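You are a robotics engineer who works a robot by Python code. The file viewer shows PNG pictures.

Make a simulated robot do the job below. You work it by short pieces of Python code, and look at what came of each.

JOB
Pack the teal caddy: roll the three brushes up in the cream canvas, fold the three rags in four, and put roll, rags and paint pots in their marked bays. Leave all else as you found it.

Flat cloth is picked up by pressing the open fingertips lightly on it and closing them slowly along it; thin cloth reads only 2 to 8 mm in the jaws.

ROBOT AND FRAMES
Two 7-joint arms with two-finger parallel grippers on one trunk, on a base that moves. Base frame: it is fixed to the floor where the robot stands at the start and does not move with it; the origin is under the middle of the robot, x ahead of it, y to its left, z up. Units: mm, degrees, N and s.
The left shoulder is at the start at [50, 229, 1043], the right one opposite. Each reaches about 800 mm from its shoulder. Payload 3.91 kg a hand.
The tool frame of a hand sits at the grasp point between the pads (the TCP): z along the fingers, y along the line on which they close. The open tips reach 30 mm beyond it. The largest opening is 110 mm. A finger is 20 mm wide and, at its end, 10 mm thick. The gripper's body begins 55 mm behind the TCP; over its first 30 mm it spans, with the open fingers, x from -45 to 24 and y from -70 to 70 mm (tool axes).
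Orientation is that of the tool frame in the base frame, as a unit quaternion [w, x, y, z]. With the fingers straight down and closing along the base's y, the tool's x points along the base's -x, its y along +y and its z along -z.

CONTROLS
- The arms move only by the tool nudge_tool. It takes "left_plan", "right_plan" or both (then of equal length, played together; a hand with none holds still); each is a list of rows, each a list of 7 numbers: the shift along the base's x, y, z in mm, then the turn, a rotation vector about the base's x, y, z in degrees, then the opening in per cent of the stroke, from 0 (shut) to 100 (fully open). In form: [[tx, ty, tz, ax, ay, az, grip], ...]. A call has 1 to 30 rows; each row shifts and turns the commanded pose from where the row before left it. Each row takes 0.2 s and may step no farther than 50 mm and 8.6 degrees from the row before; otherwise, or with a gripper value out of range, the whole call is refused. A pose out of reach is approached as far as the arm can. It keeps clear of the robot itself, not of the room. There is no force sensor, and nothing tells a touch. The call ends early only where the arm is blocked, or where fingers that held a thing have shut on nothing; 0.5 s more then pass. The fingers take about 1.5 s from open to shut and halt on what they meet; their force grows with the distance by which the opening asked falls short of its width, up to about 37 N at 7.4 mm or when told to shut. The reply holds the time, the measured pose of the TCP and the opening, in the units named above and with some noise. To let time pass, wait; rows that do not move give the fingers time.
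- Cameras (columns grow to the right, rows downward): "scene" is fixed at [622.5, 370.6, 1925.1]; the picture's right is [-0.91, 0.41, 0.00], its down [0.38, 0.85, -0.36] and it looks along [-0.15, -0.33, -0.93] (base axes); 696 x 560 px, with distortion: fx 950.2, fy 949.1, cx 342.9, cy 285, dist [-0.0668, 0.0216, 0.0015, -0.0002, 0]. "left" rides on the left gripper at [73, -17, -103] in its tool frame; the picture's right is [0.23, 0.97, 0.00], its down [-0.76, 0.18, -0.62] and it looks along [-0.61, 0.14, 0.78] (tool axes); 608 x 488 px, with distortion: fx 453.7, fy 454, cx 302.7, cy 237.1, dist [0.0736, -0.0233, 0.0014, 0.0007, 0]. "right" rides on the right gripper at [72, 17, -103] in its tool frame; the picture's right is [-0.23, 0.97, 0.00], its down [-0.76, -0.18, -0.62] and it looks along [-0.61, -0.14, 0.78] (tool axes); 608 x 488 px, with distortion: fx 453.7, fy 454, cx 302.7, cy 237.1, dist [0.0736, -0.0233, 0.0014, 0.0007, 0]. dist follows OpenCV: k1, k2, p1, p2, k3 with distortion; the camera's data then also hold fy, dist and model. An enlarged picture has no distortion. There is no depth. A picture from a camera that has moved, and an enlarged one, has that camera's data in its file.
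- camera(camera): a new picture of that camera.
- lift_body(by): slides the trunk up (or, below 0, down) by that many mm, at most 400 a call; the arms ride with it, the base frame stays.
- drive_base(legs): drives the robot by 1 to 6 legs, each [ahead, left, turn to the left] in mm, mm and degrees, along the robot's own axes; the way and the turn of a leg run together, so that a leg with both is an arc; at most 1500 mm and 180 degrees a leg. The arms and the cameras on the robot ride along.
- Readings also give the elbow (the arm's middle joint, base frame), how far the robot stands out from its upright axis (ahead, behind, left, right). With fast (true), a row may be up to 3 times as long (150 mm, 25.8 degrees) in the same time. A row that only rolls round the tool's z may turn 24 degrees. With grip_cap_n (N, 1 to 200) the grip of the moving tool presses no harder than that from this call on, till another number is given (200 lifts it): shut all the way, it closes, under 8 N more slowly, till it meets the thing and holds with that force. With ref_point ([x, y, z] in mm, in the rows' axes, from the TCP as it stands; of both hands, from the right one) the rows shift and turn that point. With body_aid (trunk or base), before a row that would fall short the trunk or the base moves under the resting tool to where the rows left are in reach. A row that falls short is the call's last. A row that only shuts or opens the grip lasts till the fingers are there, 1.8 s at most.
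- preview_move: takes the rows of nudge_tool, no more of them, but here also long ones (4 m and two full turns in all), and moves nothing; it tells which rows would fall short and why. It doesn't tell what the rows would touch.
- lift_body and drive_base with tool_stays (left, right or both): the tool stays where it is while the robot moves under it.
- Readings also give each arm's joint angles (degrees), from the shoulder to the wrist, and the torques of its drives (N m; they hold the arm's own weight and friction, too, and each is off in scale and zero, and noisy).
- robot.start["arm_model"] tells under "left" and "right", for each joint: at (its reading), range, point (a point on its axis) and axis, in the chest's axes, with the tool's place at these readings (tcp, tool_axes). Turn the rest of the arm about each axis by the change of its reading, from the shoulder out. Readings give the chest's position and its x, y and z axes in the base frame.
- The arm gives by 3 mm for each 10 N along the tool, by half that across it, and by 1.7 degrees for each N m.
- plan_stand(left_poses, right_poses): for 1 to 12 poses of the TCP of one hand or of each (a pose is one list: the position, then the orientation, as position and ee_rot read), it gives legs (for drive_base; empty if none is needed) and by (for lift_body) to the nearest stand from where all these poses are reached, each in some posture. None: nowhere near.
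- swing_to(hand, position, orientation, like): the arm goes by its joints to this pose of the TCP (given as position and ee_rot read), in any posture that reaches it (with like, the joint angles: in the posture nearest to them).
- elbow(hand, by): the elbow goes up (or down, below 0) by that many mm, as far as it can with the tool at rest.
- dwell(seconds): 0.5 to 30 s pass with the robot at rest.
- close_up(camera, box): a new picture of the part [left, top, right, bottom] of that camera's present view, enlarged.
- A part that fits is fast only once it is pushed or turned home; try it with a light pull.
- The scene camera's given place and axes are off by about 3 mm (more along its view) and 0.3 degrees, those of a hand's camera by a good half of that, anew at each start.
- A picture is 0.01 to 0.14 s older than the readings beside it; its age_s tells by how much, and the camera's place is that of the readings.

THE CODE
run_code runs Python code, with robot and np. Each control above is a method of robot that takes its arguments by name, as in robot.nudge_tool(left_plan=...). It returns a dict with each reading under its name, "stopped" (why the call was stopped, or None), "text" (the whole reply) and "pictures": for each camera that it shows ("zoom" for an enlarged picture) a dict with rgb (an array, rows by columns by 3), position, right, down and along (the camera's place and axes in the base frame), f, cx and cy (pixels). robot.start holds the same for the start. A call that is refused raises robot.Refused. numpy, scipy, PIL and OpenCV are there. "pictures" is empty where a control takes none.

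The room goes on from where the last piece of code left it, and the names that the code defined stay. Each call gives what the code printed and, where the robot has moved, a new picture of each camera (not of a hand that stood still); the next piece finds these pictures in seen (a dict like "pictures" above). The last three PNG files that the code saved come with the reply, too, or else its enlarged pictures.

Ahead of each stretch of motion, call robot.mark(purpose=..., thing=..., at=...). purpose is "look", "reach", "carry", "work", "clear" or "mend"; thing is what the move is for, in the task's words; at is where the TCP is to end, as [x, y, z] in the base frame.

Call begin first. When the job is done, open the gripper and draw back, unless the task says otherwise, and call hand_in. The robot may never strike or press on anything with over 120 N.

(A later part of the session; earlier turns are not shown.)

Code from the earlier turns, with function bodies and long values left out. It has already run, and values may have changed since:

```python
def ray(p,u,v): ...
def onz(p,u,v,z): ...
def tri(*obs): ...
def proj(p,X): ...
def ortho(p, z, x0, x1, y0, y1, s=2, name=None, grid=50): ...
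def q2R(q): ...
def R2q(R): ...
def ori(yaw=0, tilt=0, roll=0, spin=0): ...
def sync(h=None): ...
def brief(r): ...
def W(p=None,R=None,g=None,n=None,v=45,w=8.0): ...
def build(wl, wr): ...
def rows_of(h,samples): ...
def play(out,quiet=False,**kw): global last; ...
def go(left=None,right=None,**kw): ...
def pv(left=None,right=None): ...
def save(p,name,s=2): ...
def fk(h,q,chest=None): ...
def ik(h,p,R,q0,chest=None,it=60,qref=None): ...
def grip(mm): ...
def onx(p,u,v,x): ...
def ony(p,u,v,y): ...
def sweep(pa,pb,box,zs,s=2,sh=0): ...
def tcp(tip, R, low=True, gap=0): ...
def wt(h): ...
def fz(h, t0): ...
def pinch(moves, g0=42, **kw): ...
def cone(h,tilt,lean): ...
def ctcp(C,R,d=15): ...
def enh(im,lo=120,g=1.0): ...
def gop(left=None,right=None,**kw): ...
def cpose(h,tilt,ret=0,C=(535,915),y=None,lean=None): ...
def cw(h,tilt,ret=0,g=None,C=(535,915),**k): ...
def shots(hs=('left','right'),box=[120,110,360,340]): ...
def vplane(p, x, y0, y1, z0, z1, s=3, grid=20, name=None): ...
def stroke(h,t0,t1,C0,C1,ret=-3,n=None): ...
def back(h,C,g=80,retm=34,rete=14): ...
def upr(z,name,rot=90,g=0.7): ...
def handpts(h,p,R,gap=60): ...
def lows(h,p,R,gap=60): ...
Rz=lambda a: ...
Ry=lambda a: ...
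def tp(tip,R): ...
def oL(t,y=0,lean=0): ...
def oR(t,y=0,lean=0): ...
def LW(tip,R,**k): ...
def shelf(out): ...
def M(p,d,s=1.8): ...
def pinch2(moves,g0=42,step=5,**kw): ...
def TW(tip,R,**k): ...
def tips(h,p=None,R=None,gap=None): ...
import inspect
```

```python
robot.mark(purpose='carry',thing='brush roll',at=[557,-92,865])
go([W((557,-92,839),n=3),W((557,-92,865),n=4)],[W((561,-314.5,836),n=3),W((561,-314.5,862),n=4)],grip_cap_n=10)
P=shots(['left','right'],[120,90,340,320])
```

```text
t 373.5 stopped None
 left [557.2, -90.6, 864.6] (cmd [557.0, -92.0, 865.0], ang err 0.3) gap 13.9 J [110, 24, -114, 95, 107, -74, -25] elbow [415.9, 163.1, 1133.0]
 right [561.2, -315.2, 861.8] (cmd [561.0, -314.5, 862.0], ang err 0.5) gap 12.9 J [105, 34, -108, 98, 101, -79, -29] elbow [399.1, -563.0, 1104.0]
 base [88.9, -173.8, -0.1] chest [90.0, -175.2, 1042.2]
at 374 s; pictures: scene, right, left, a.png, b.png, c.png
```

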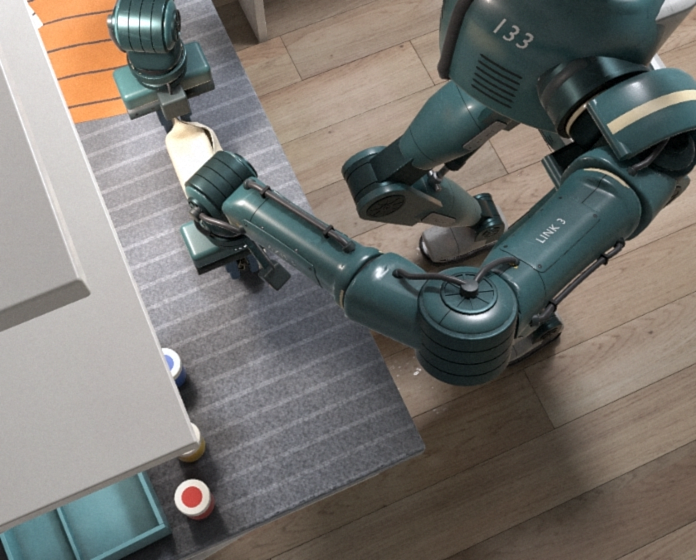

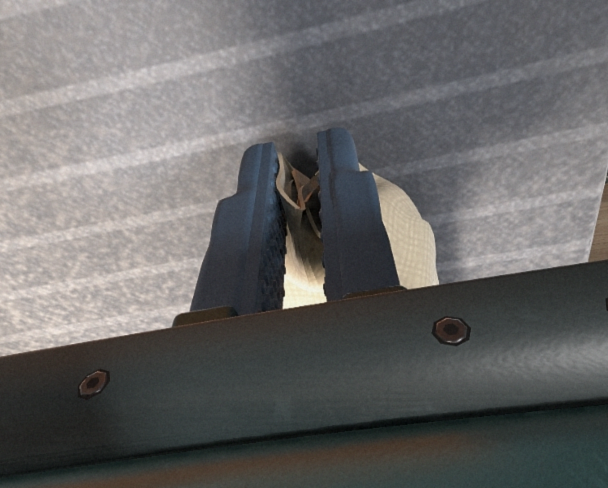

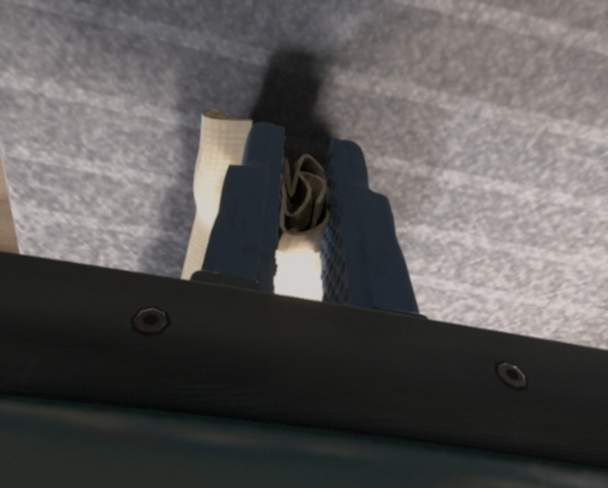

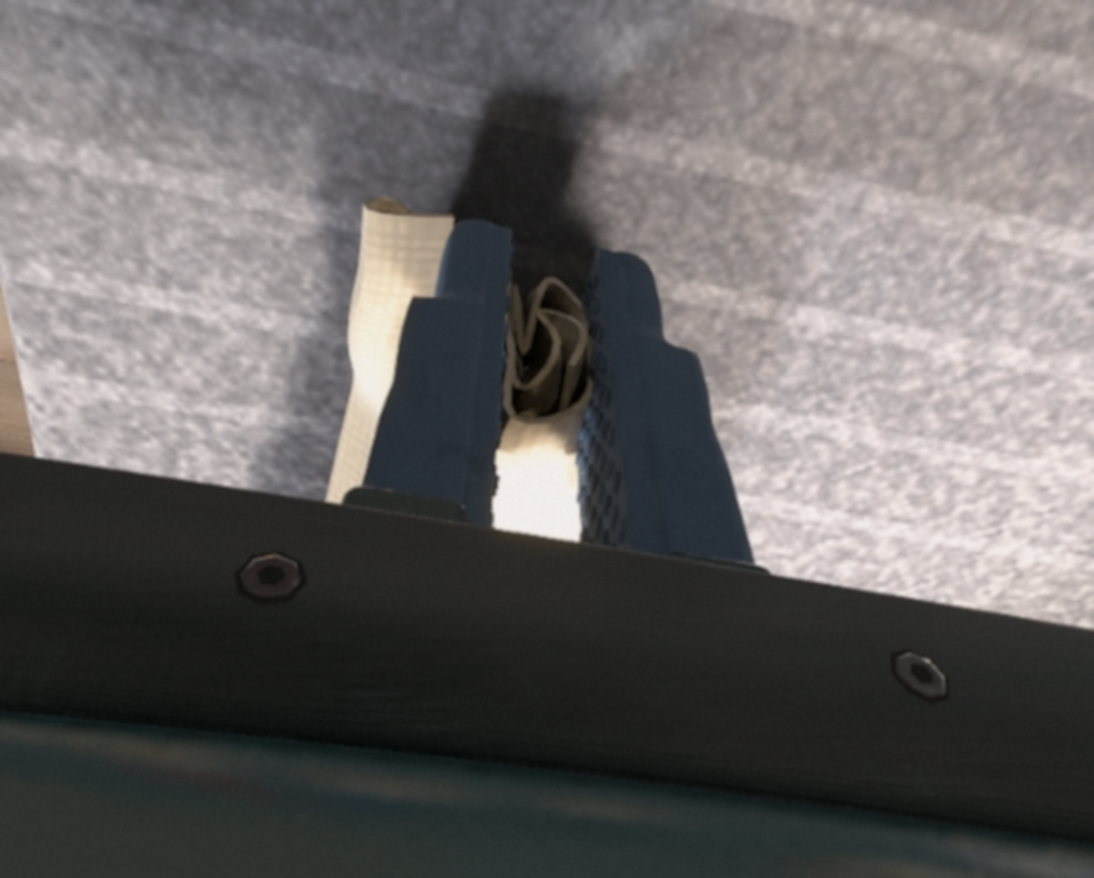

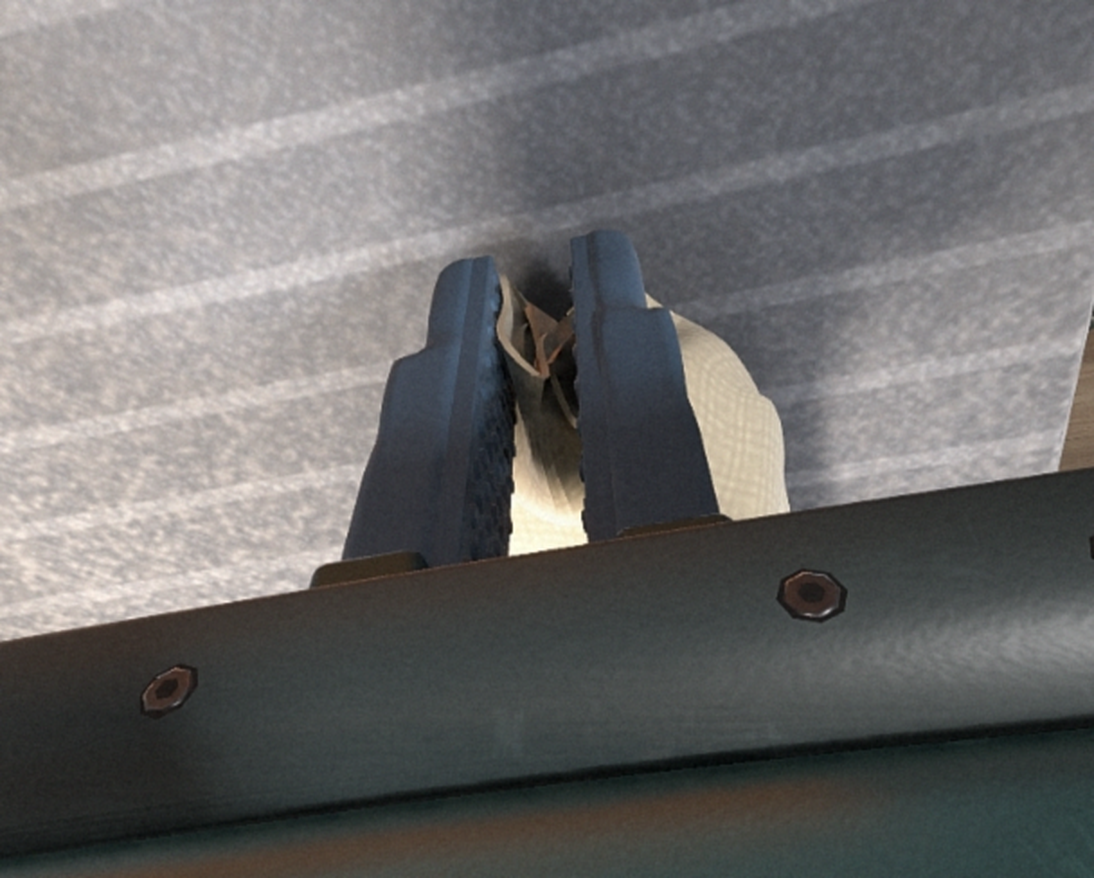

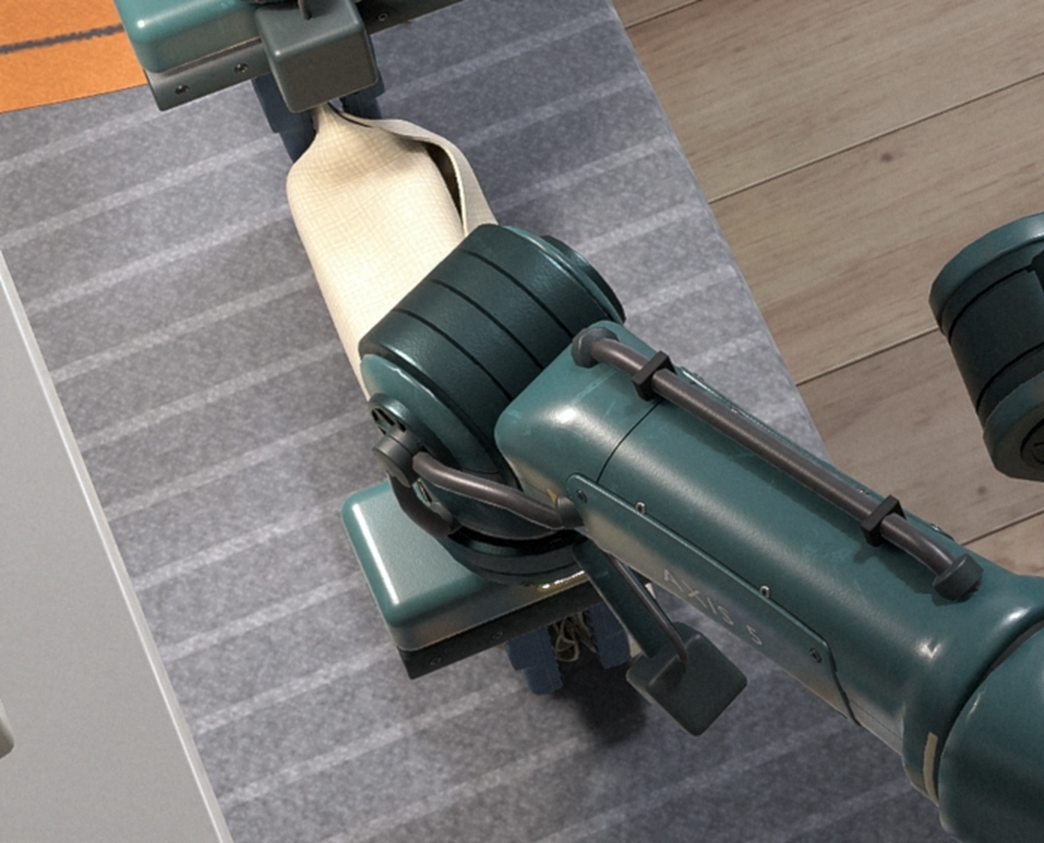

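```python
def RW(h,x,y,dz,t,yaw=0,g=None,**k):
    R=(oL if h=='left' else oR)(t,yaw,0);z=(802 if h=='left' else 799)+dz
    return W(np.array([x,y,z])-17*R.apply([0,0,1]),R,g,**k)
def RW2(x,yc,dz,t,half=111.5,**k): return RW('left',x-2,yc+half,dz,t,**k),RW('right',x+2,yc-half,dz,t,**k)
def seq(l): return [a for a,b in l],[b for a,b in l]
robot.mark(purpose='carry',thing='brush roll',at=[600,150,875])
wl,wr=seq([RW2(565,-180,62,5,n=2),RW2(590,-60,70,25,v=28),RW2(610,20,66,42,v=25),RW2(610,40,62,46,n=2)])
gop(wl,wr)
P=shots(['left','right'],[130,220,400,480])
```

```text
13 rows; every row is in reach
t 376.6 stopped None
 left [597.0, 152.7, 876.2] (cmd [595.8, 151.5, 875.8], ang err 0.5) gap 11.6 J [114, 73, -124, 120, 49, -50, -25] elbow [241.1, 346.0, 1073.7]
 right [600.0, -72.4, 873.3] (cmd [599.8, -71.5, 872.8], ang err 0.4) gap 7.1 J [107, -8, -114, 88, 61, -72, 17] elbow [432.9, -346.0, 1123.9]
 base [88.9, -173.8, -0.1] chest [90.0, -175.4, 1041.5]
at 377 s; pictures: scene, right, left, a.png, b.png, c.png
```

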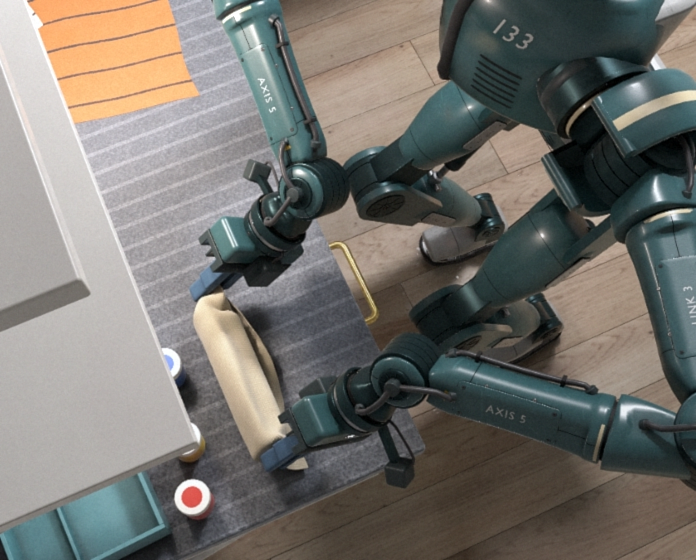

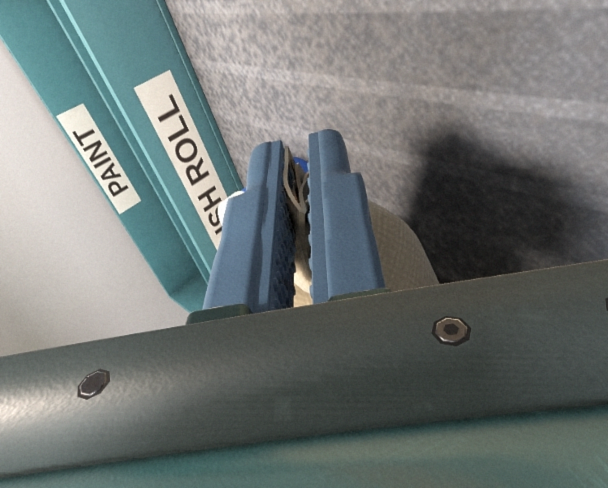

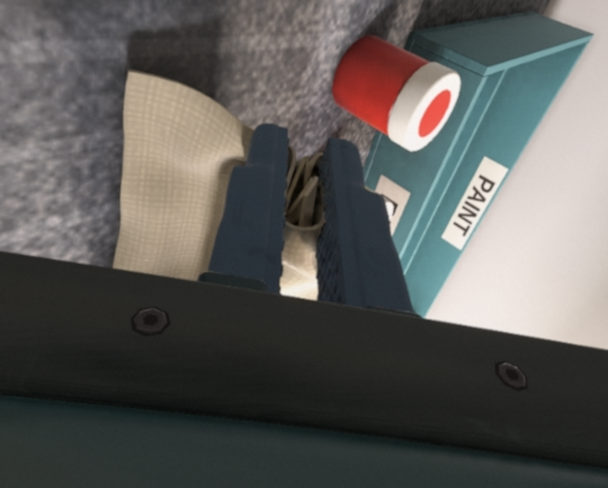

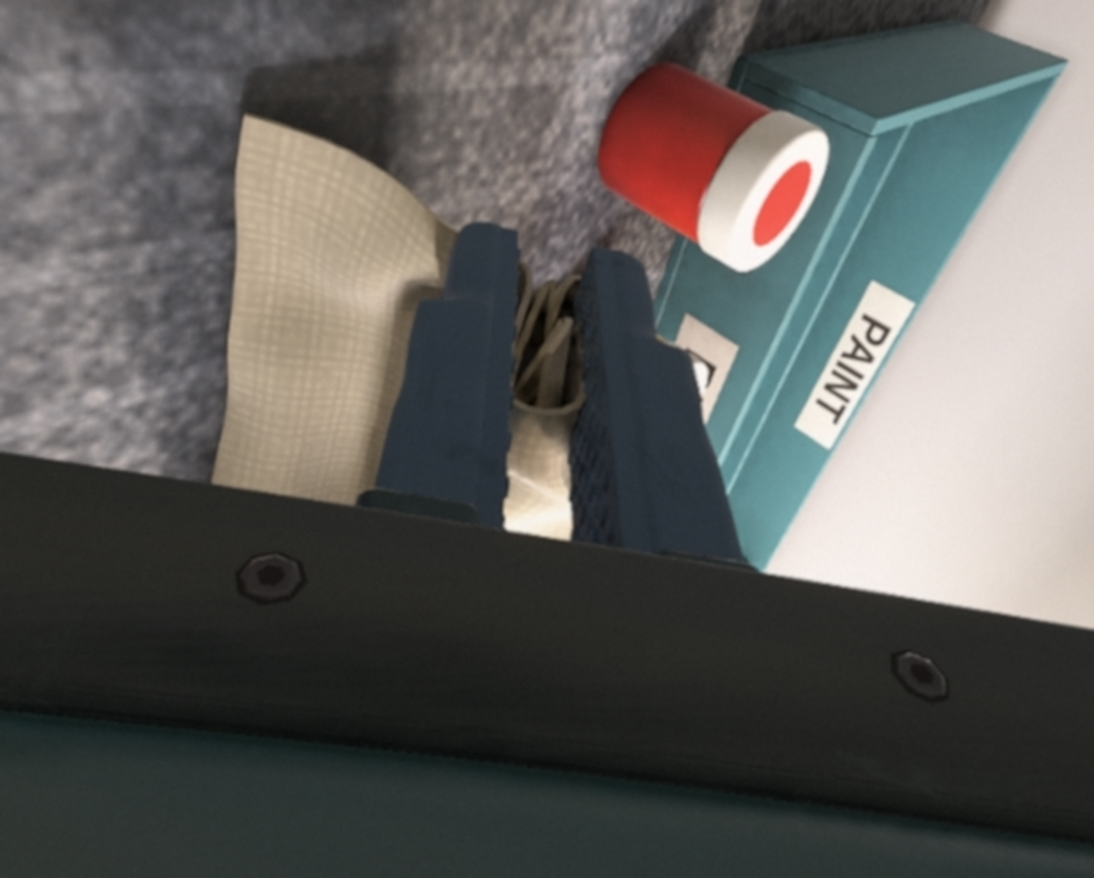

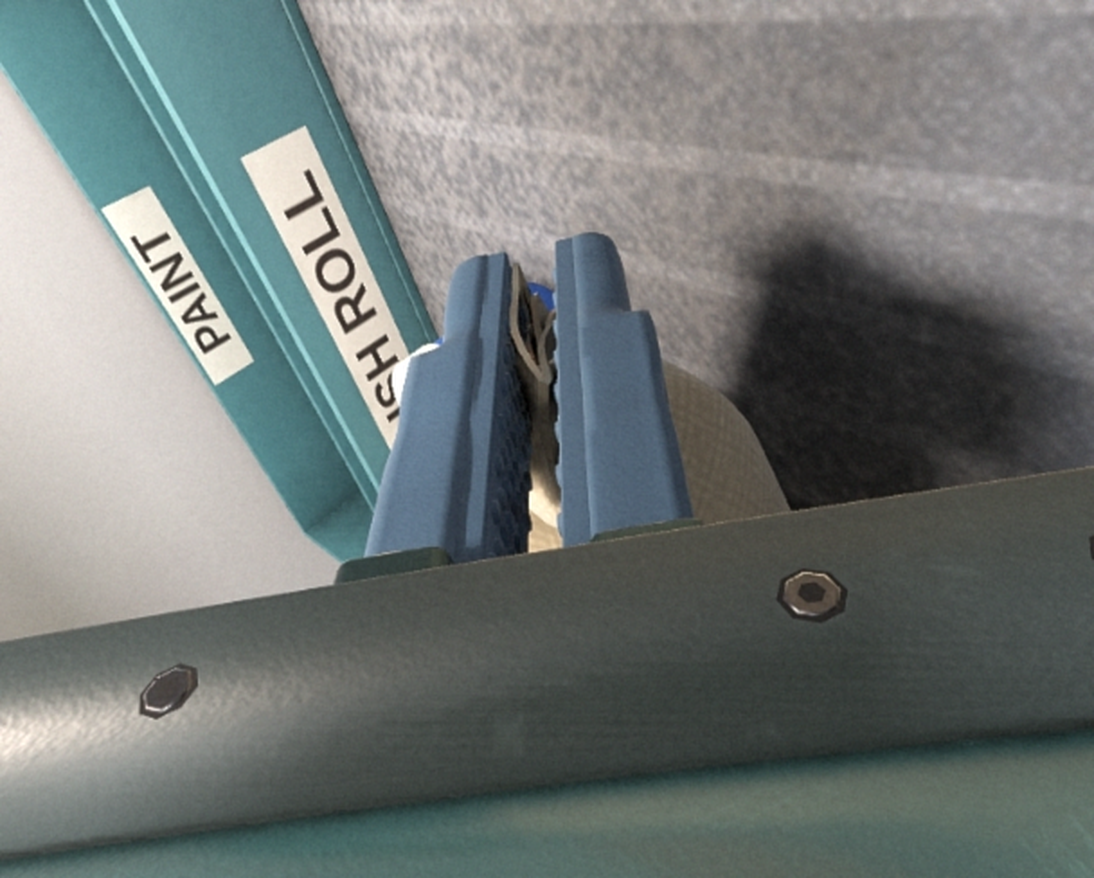

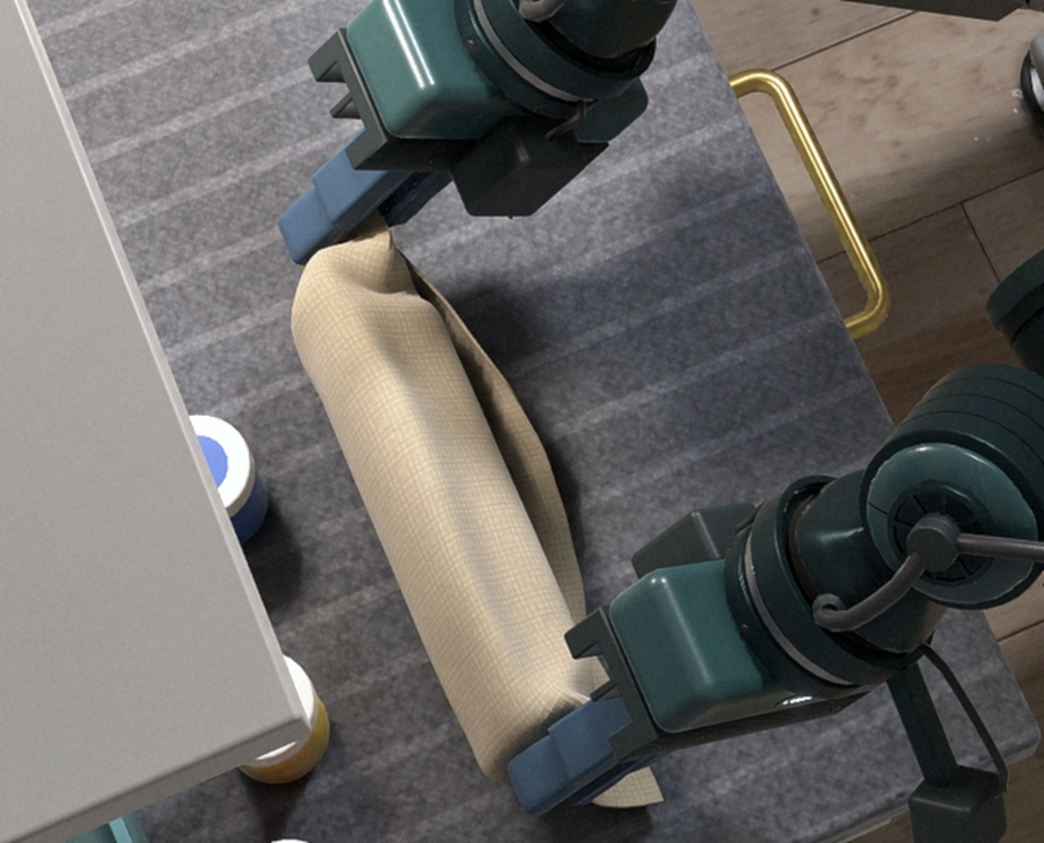

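```python
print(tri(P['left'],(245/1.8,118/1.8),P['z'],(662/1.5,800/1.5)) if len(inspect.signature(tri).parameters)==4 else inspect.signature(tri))
M(P['left'],{'c805':(245,118,805),'c815':(245,118,815),'c825':(245,118,825)})
M(P['z'],{'c805':(662,800,805),'c815':(662,800,815),'c825':(662,800,825),'mid':(550,465,835)},1.5)
```

```text
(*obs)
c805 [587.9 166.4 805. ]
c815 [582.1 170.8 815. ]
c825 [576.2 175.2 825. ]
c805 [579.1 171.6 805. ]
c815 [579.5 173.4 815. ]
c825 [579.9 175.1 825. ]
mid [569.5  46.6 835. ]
at 377 s; pictures: none, as the robot has not moved
```

```python
robot.mark(purpose='work',thing='brush roll',at=[545,150,845])
wl,wr=seq([RW2(612,40,45,50,n=2),RW2(588,40,37,50,n=3),RW2(558,40,29,46,n=3)])
gop(wl,wr)
P=shots(['left','right'],[130,220,400,480])
```

```text
8 rows; every row is in reach
t 379.0 stopped None
 left [544.5, 152.4, 843.1] (cmd [543.8, 151.5, 842.8], ang err 0.2) gap 11.6 J [108, 82, -124, 130, 38, -52, -20] elbow [201.9, 358.0, 1050.0]
 right [548.6, -71.7, 841.1] (cmd [547.8, -71.5, 839.8], ang err 0.4) gap 7.1 J [105, -10, -116, 97, 56, -76, 28] elbow [434.0, -334.9, 1114.0]
 base [88.9, -173.8, -0.1] chest [90.0, -175.3, 1041.7]
at 380 s; pictures: scene, right, left, a.png, b.png, c.png
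```

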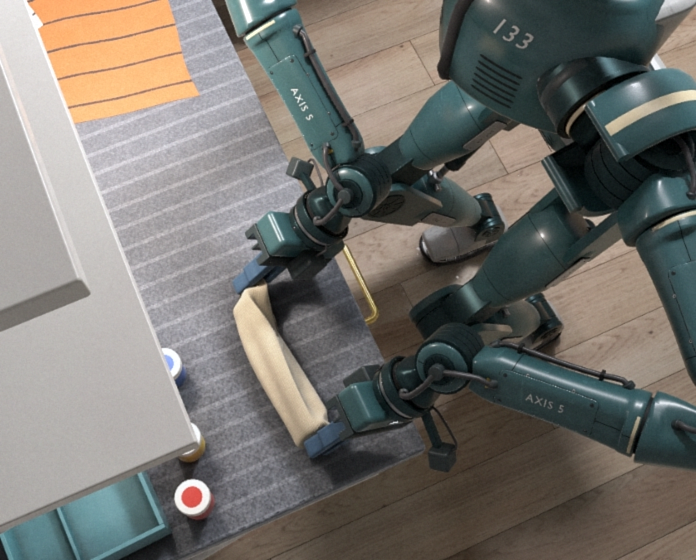

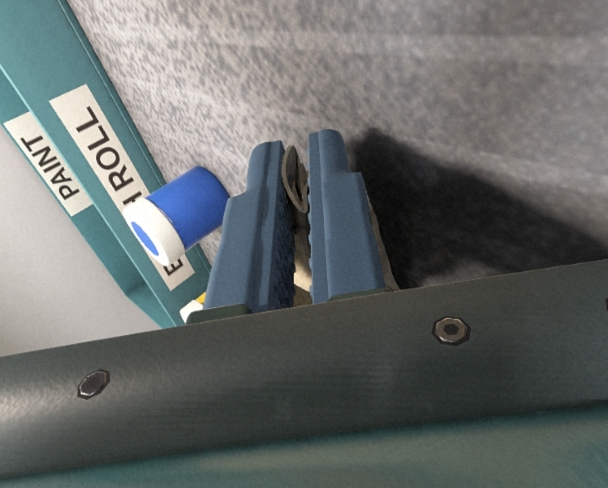

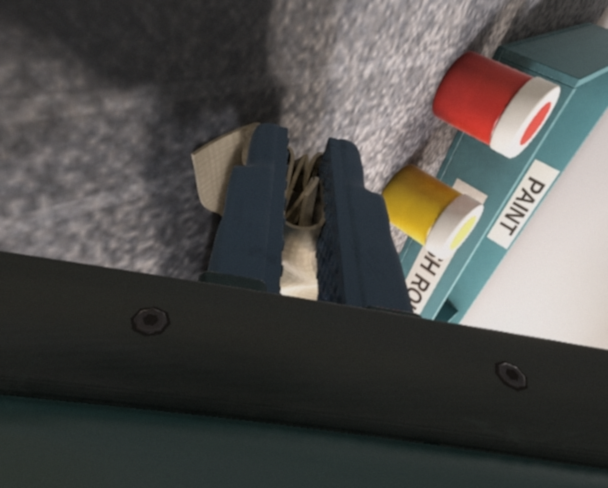

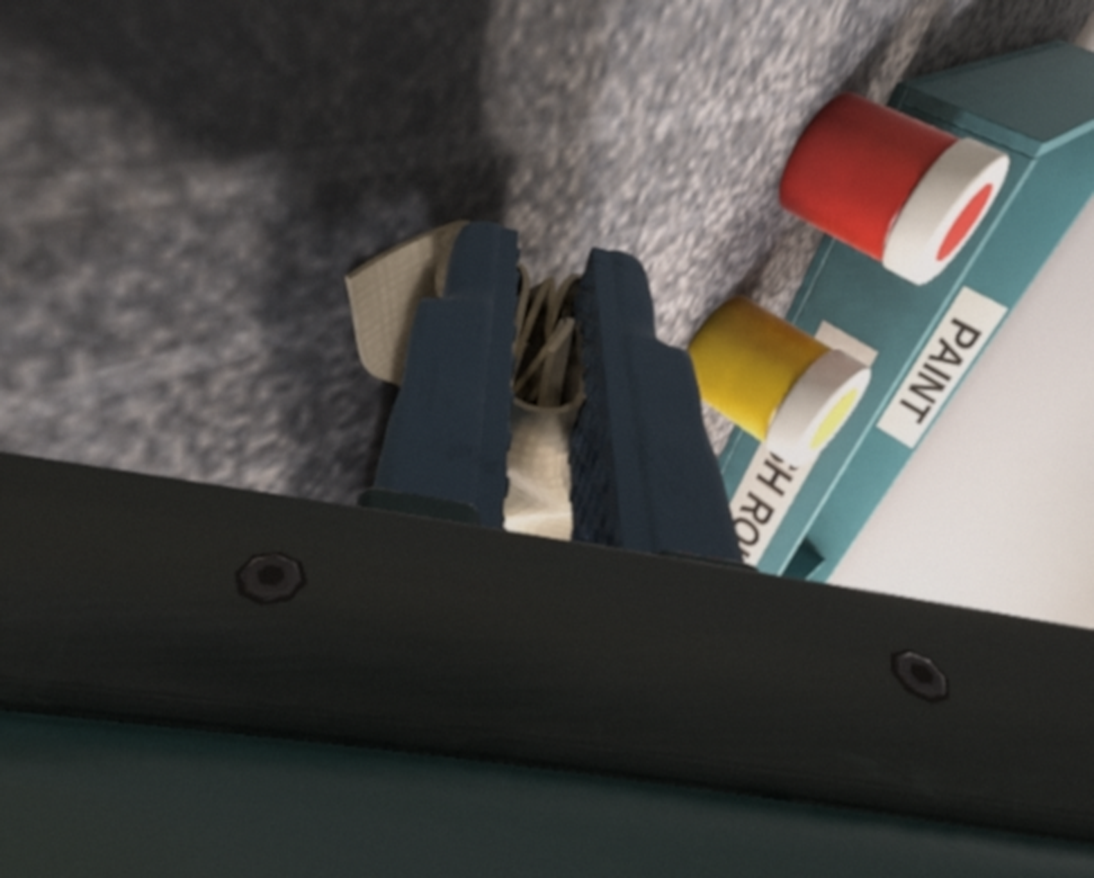

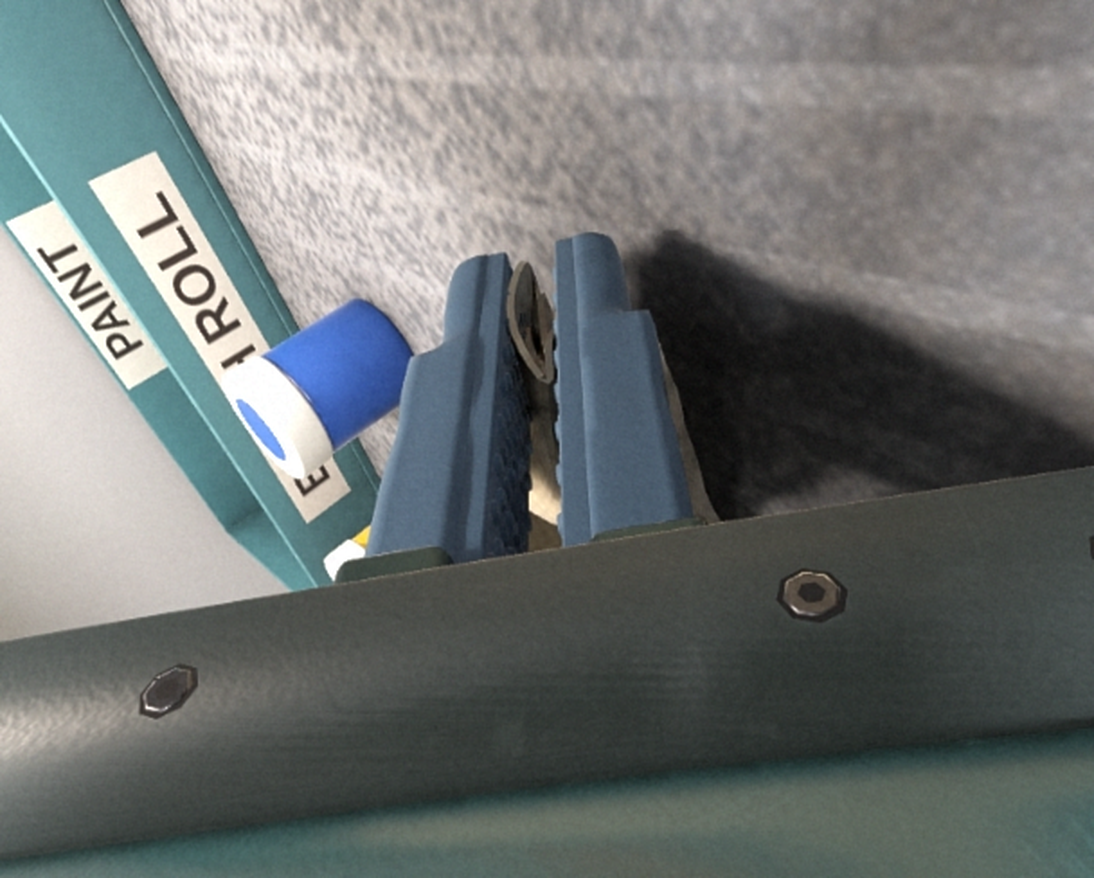

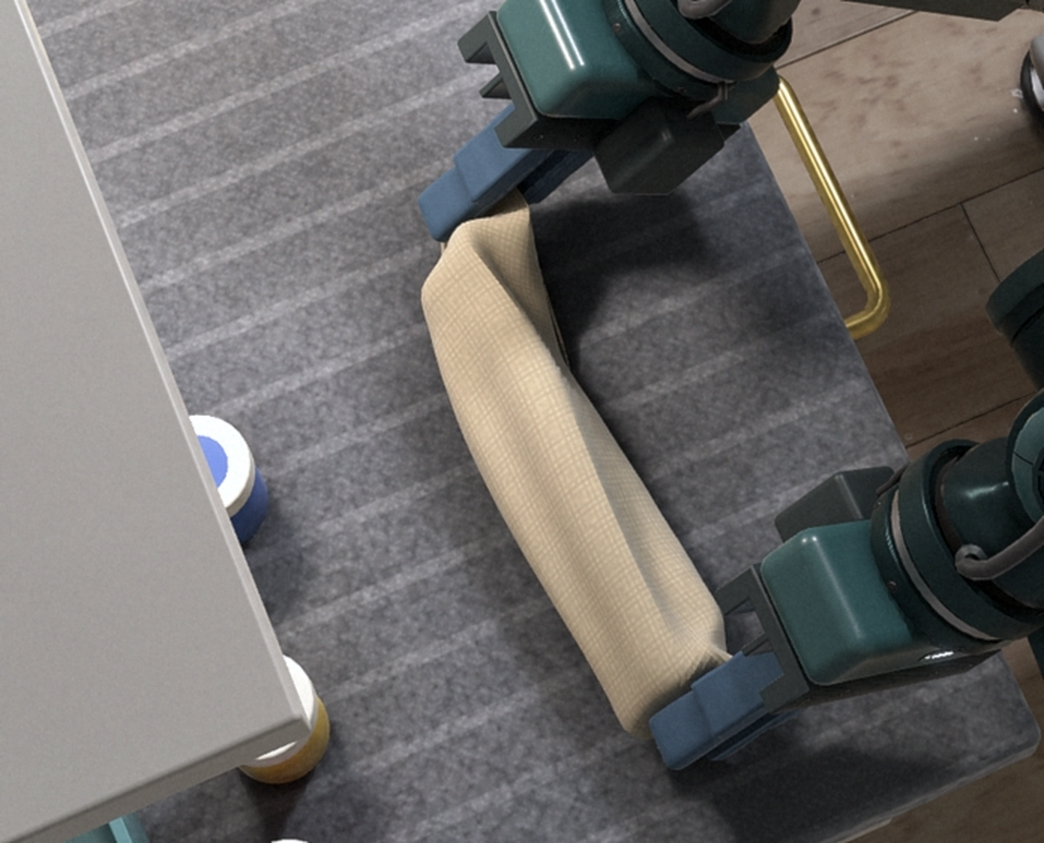

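```python
wl,wr=seq([RW2(538,40,25,30,n=3),RW2(520,40,19,10,n=3),RW2(512,40,16,0,n=2)])
gop(wl,wr)
P=shots(['left','right'],[160,220,430,480])
```

```text
8 rows; every row is in reach
t 385.6 stopped None
 left [514.4, 151.0, 843.8] (cmd [510.0, 151.5, 835.0], ang err 1.7) gap 11.2 J [112, 66, -118, 110, 95, -78, -49] elbow [272.9, 331.1, 1085.0]
 right [516.8, -71.8, 837.3] (cmd [514.0, -71.5, 832.0], ang err 0.9) gap 8.2 J [96, -4, -100, 77, 98, -81, -9] elbow [446.1, -362.2, 1069.9]
 base [89.0, -173.8, -0.1] chest [89.1, -175.9, 1041.8]
at 386 s; pictures: scene, right, left, a.png, b.png, c.png
```

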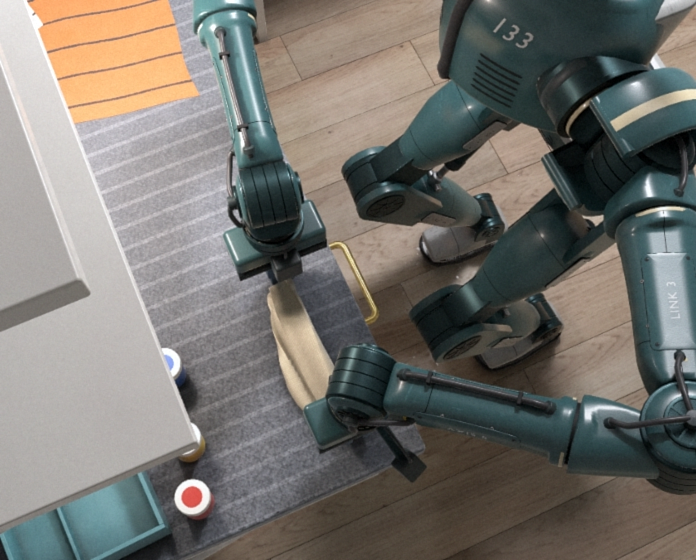

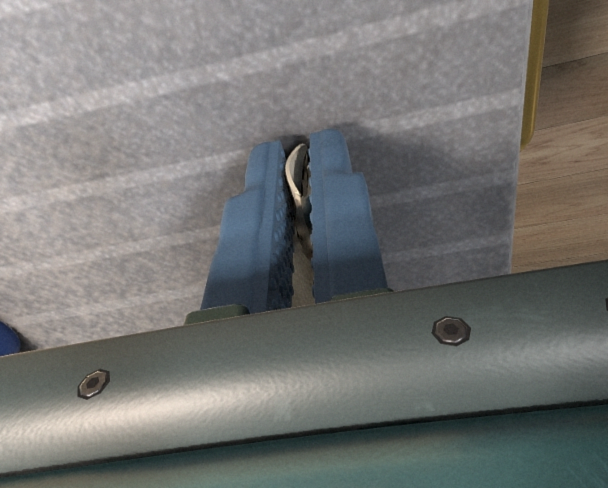

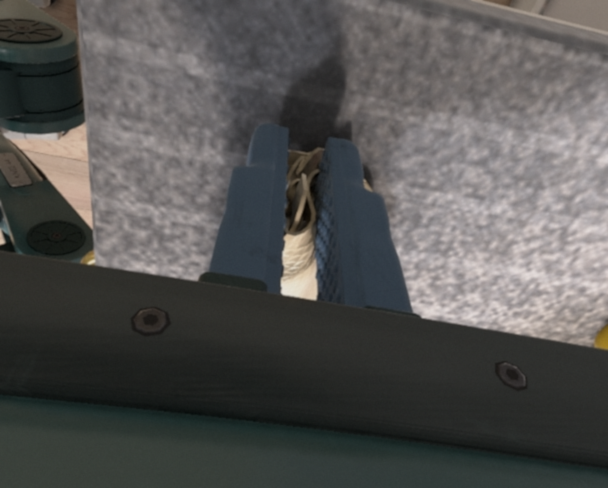

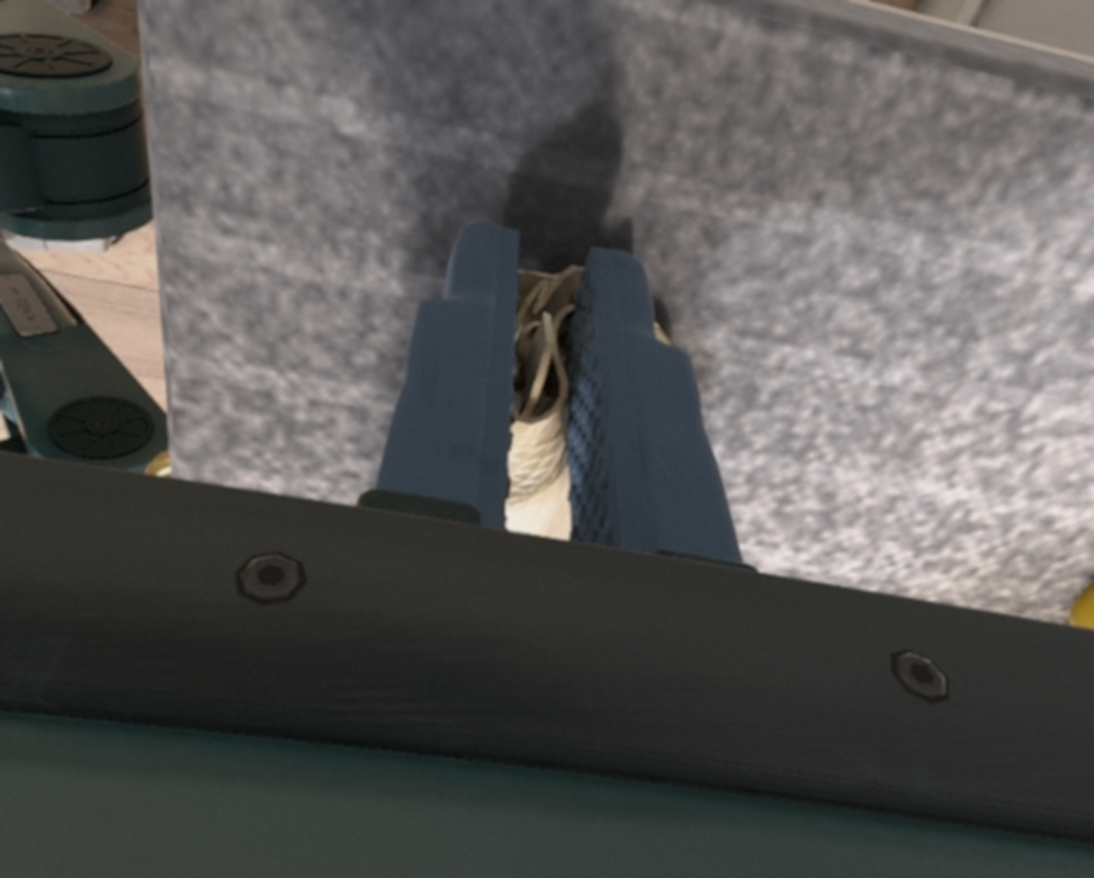

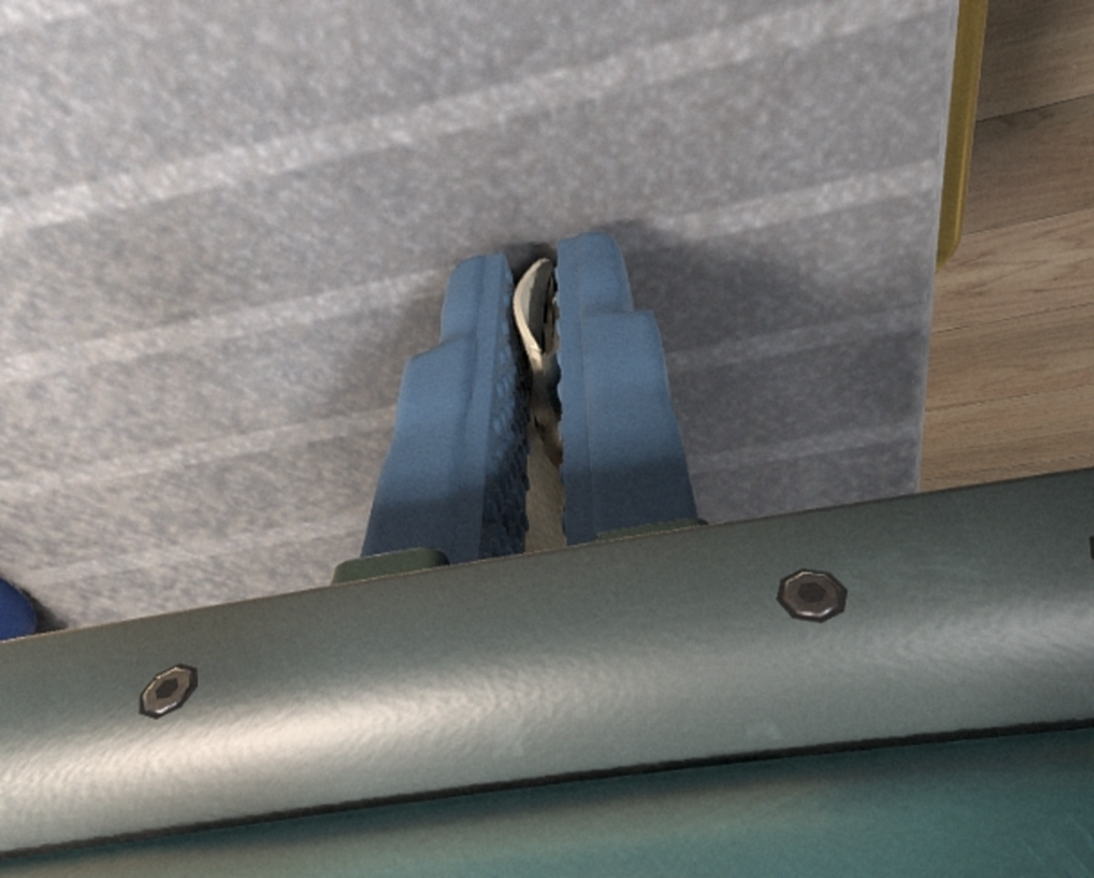

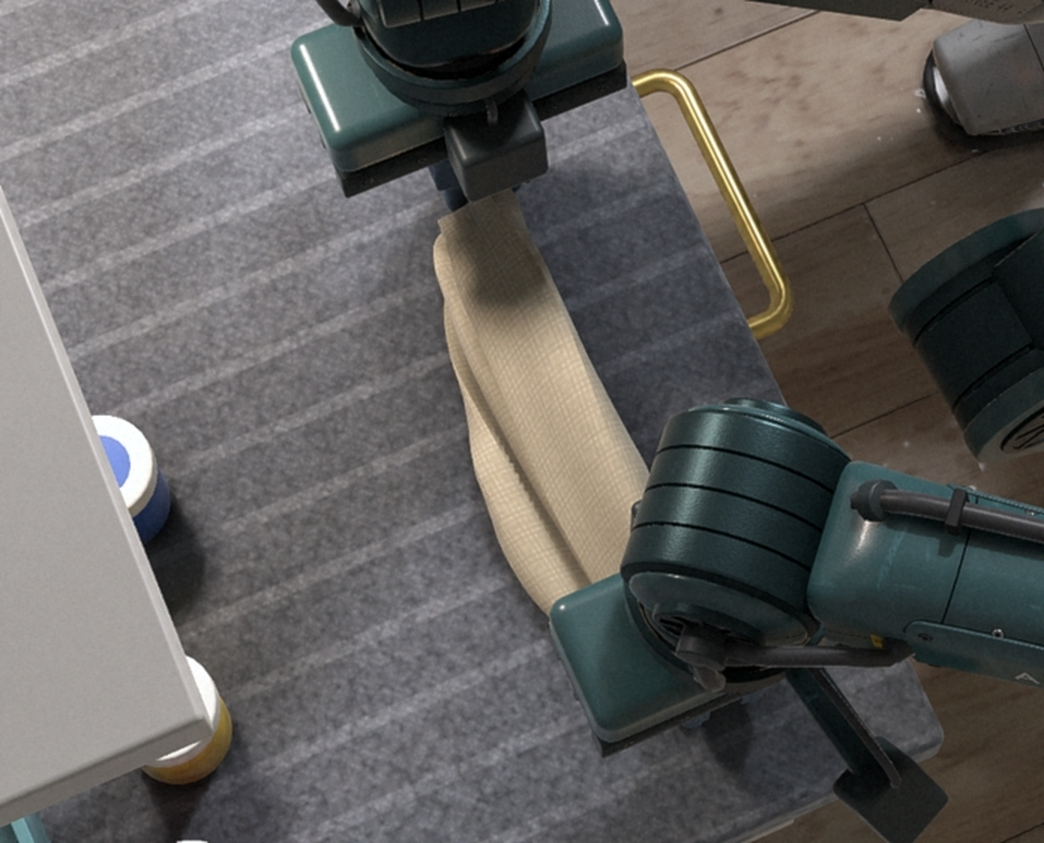

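```python
robot.mark(purpose='clear',thing='brush roll',at=[514,160,900])
go([W((514,151.5,845),n=1),W((514,153,847),g=grip(50),n=3),W((514,165,905),g=grip(60),n=3)],[W((516,-71.5,838),n=1),W((516,-73,840),g=grip(50),n=3),W((516,-90,900),g=grip(60),n=3)])
P=shots(['left','right'],[190,240,420,470])
```

```text
t 392.7 stopped None
 left [514.5, 165.3, 905.0] (cmd [514.0, 165.0, 905.0], ang err 0.3) gap 59.8 J [118, 67, -114, 107, 100, -89, -52] elbow [265.1, 333.0, 1097.8]
 right [516.2, -89.9, 900.5] (cmd [516.0, -90.0, 900.0], ang err 0.2) gap 60.2 J [102, 0, -96, 80, 103, -86, -10] elbow [443.1, -382.0, 1104.1]
 base [88.9, -173.8, -0.1] chest [89.9, -175.2, 1042.6]
at 393 s; pictures: scene, right, left, a.png, b.png, c.png
```

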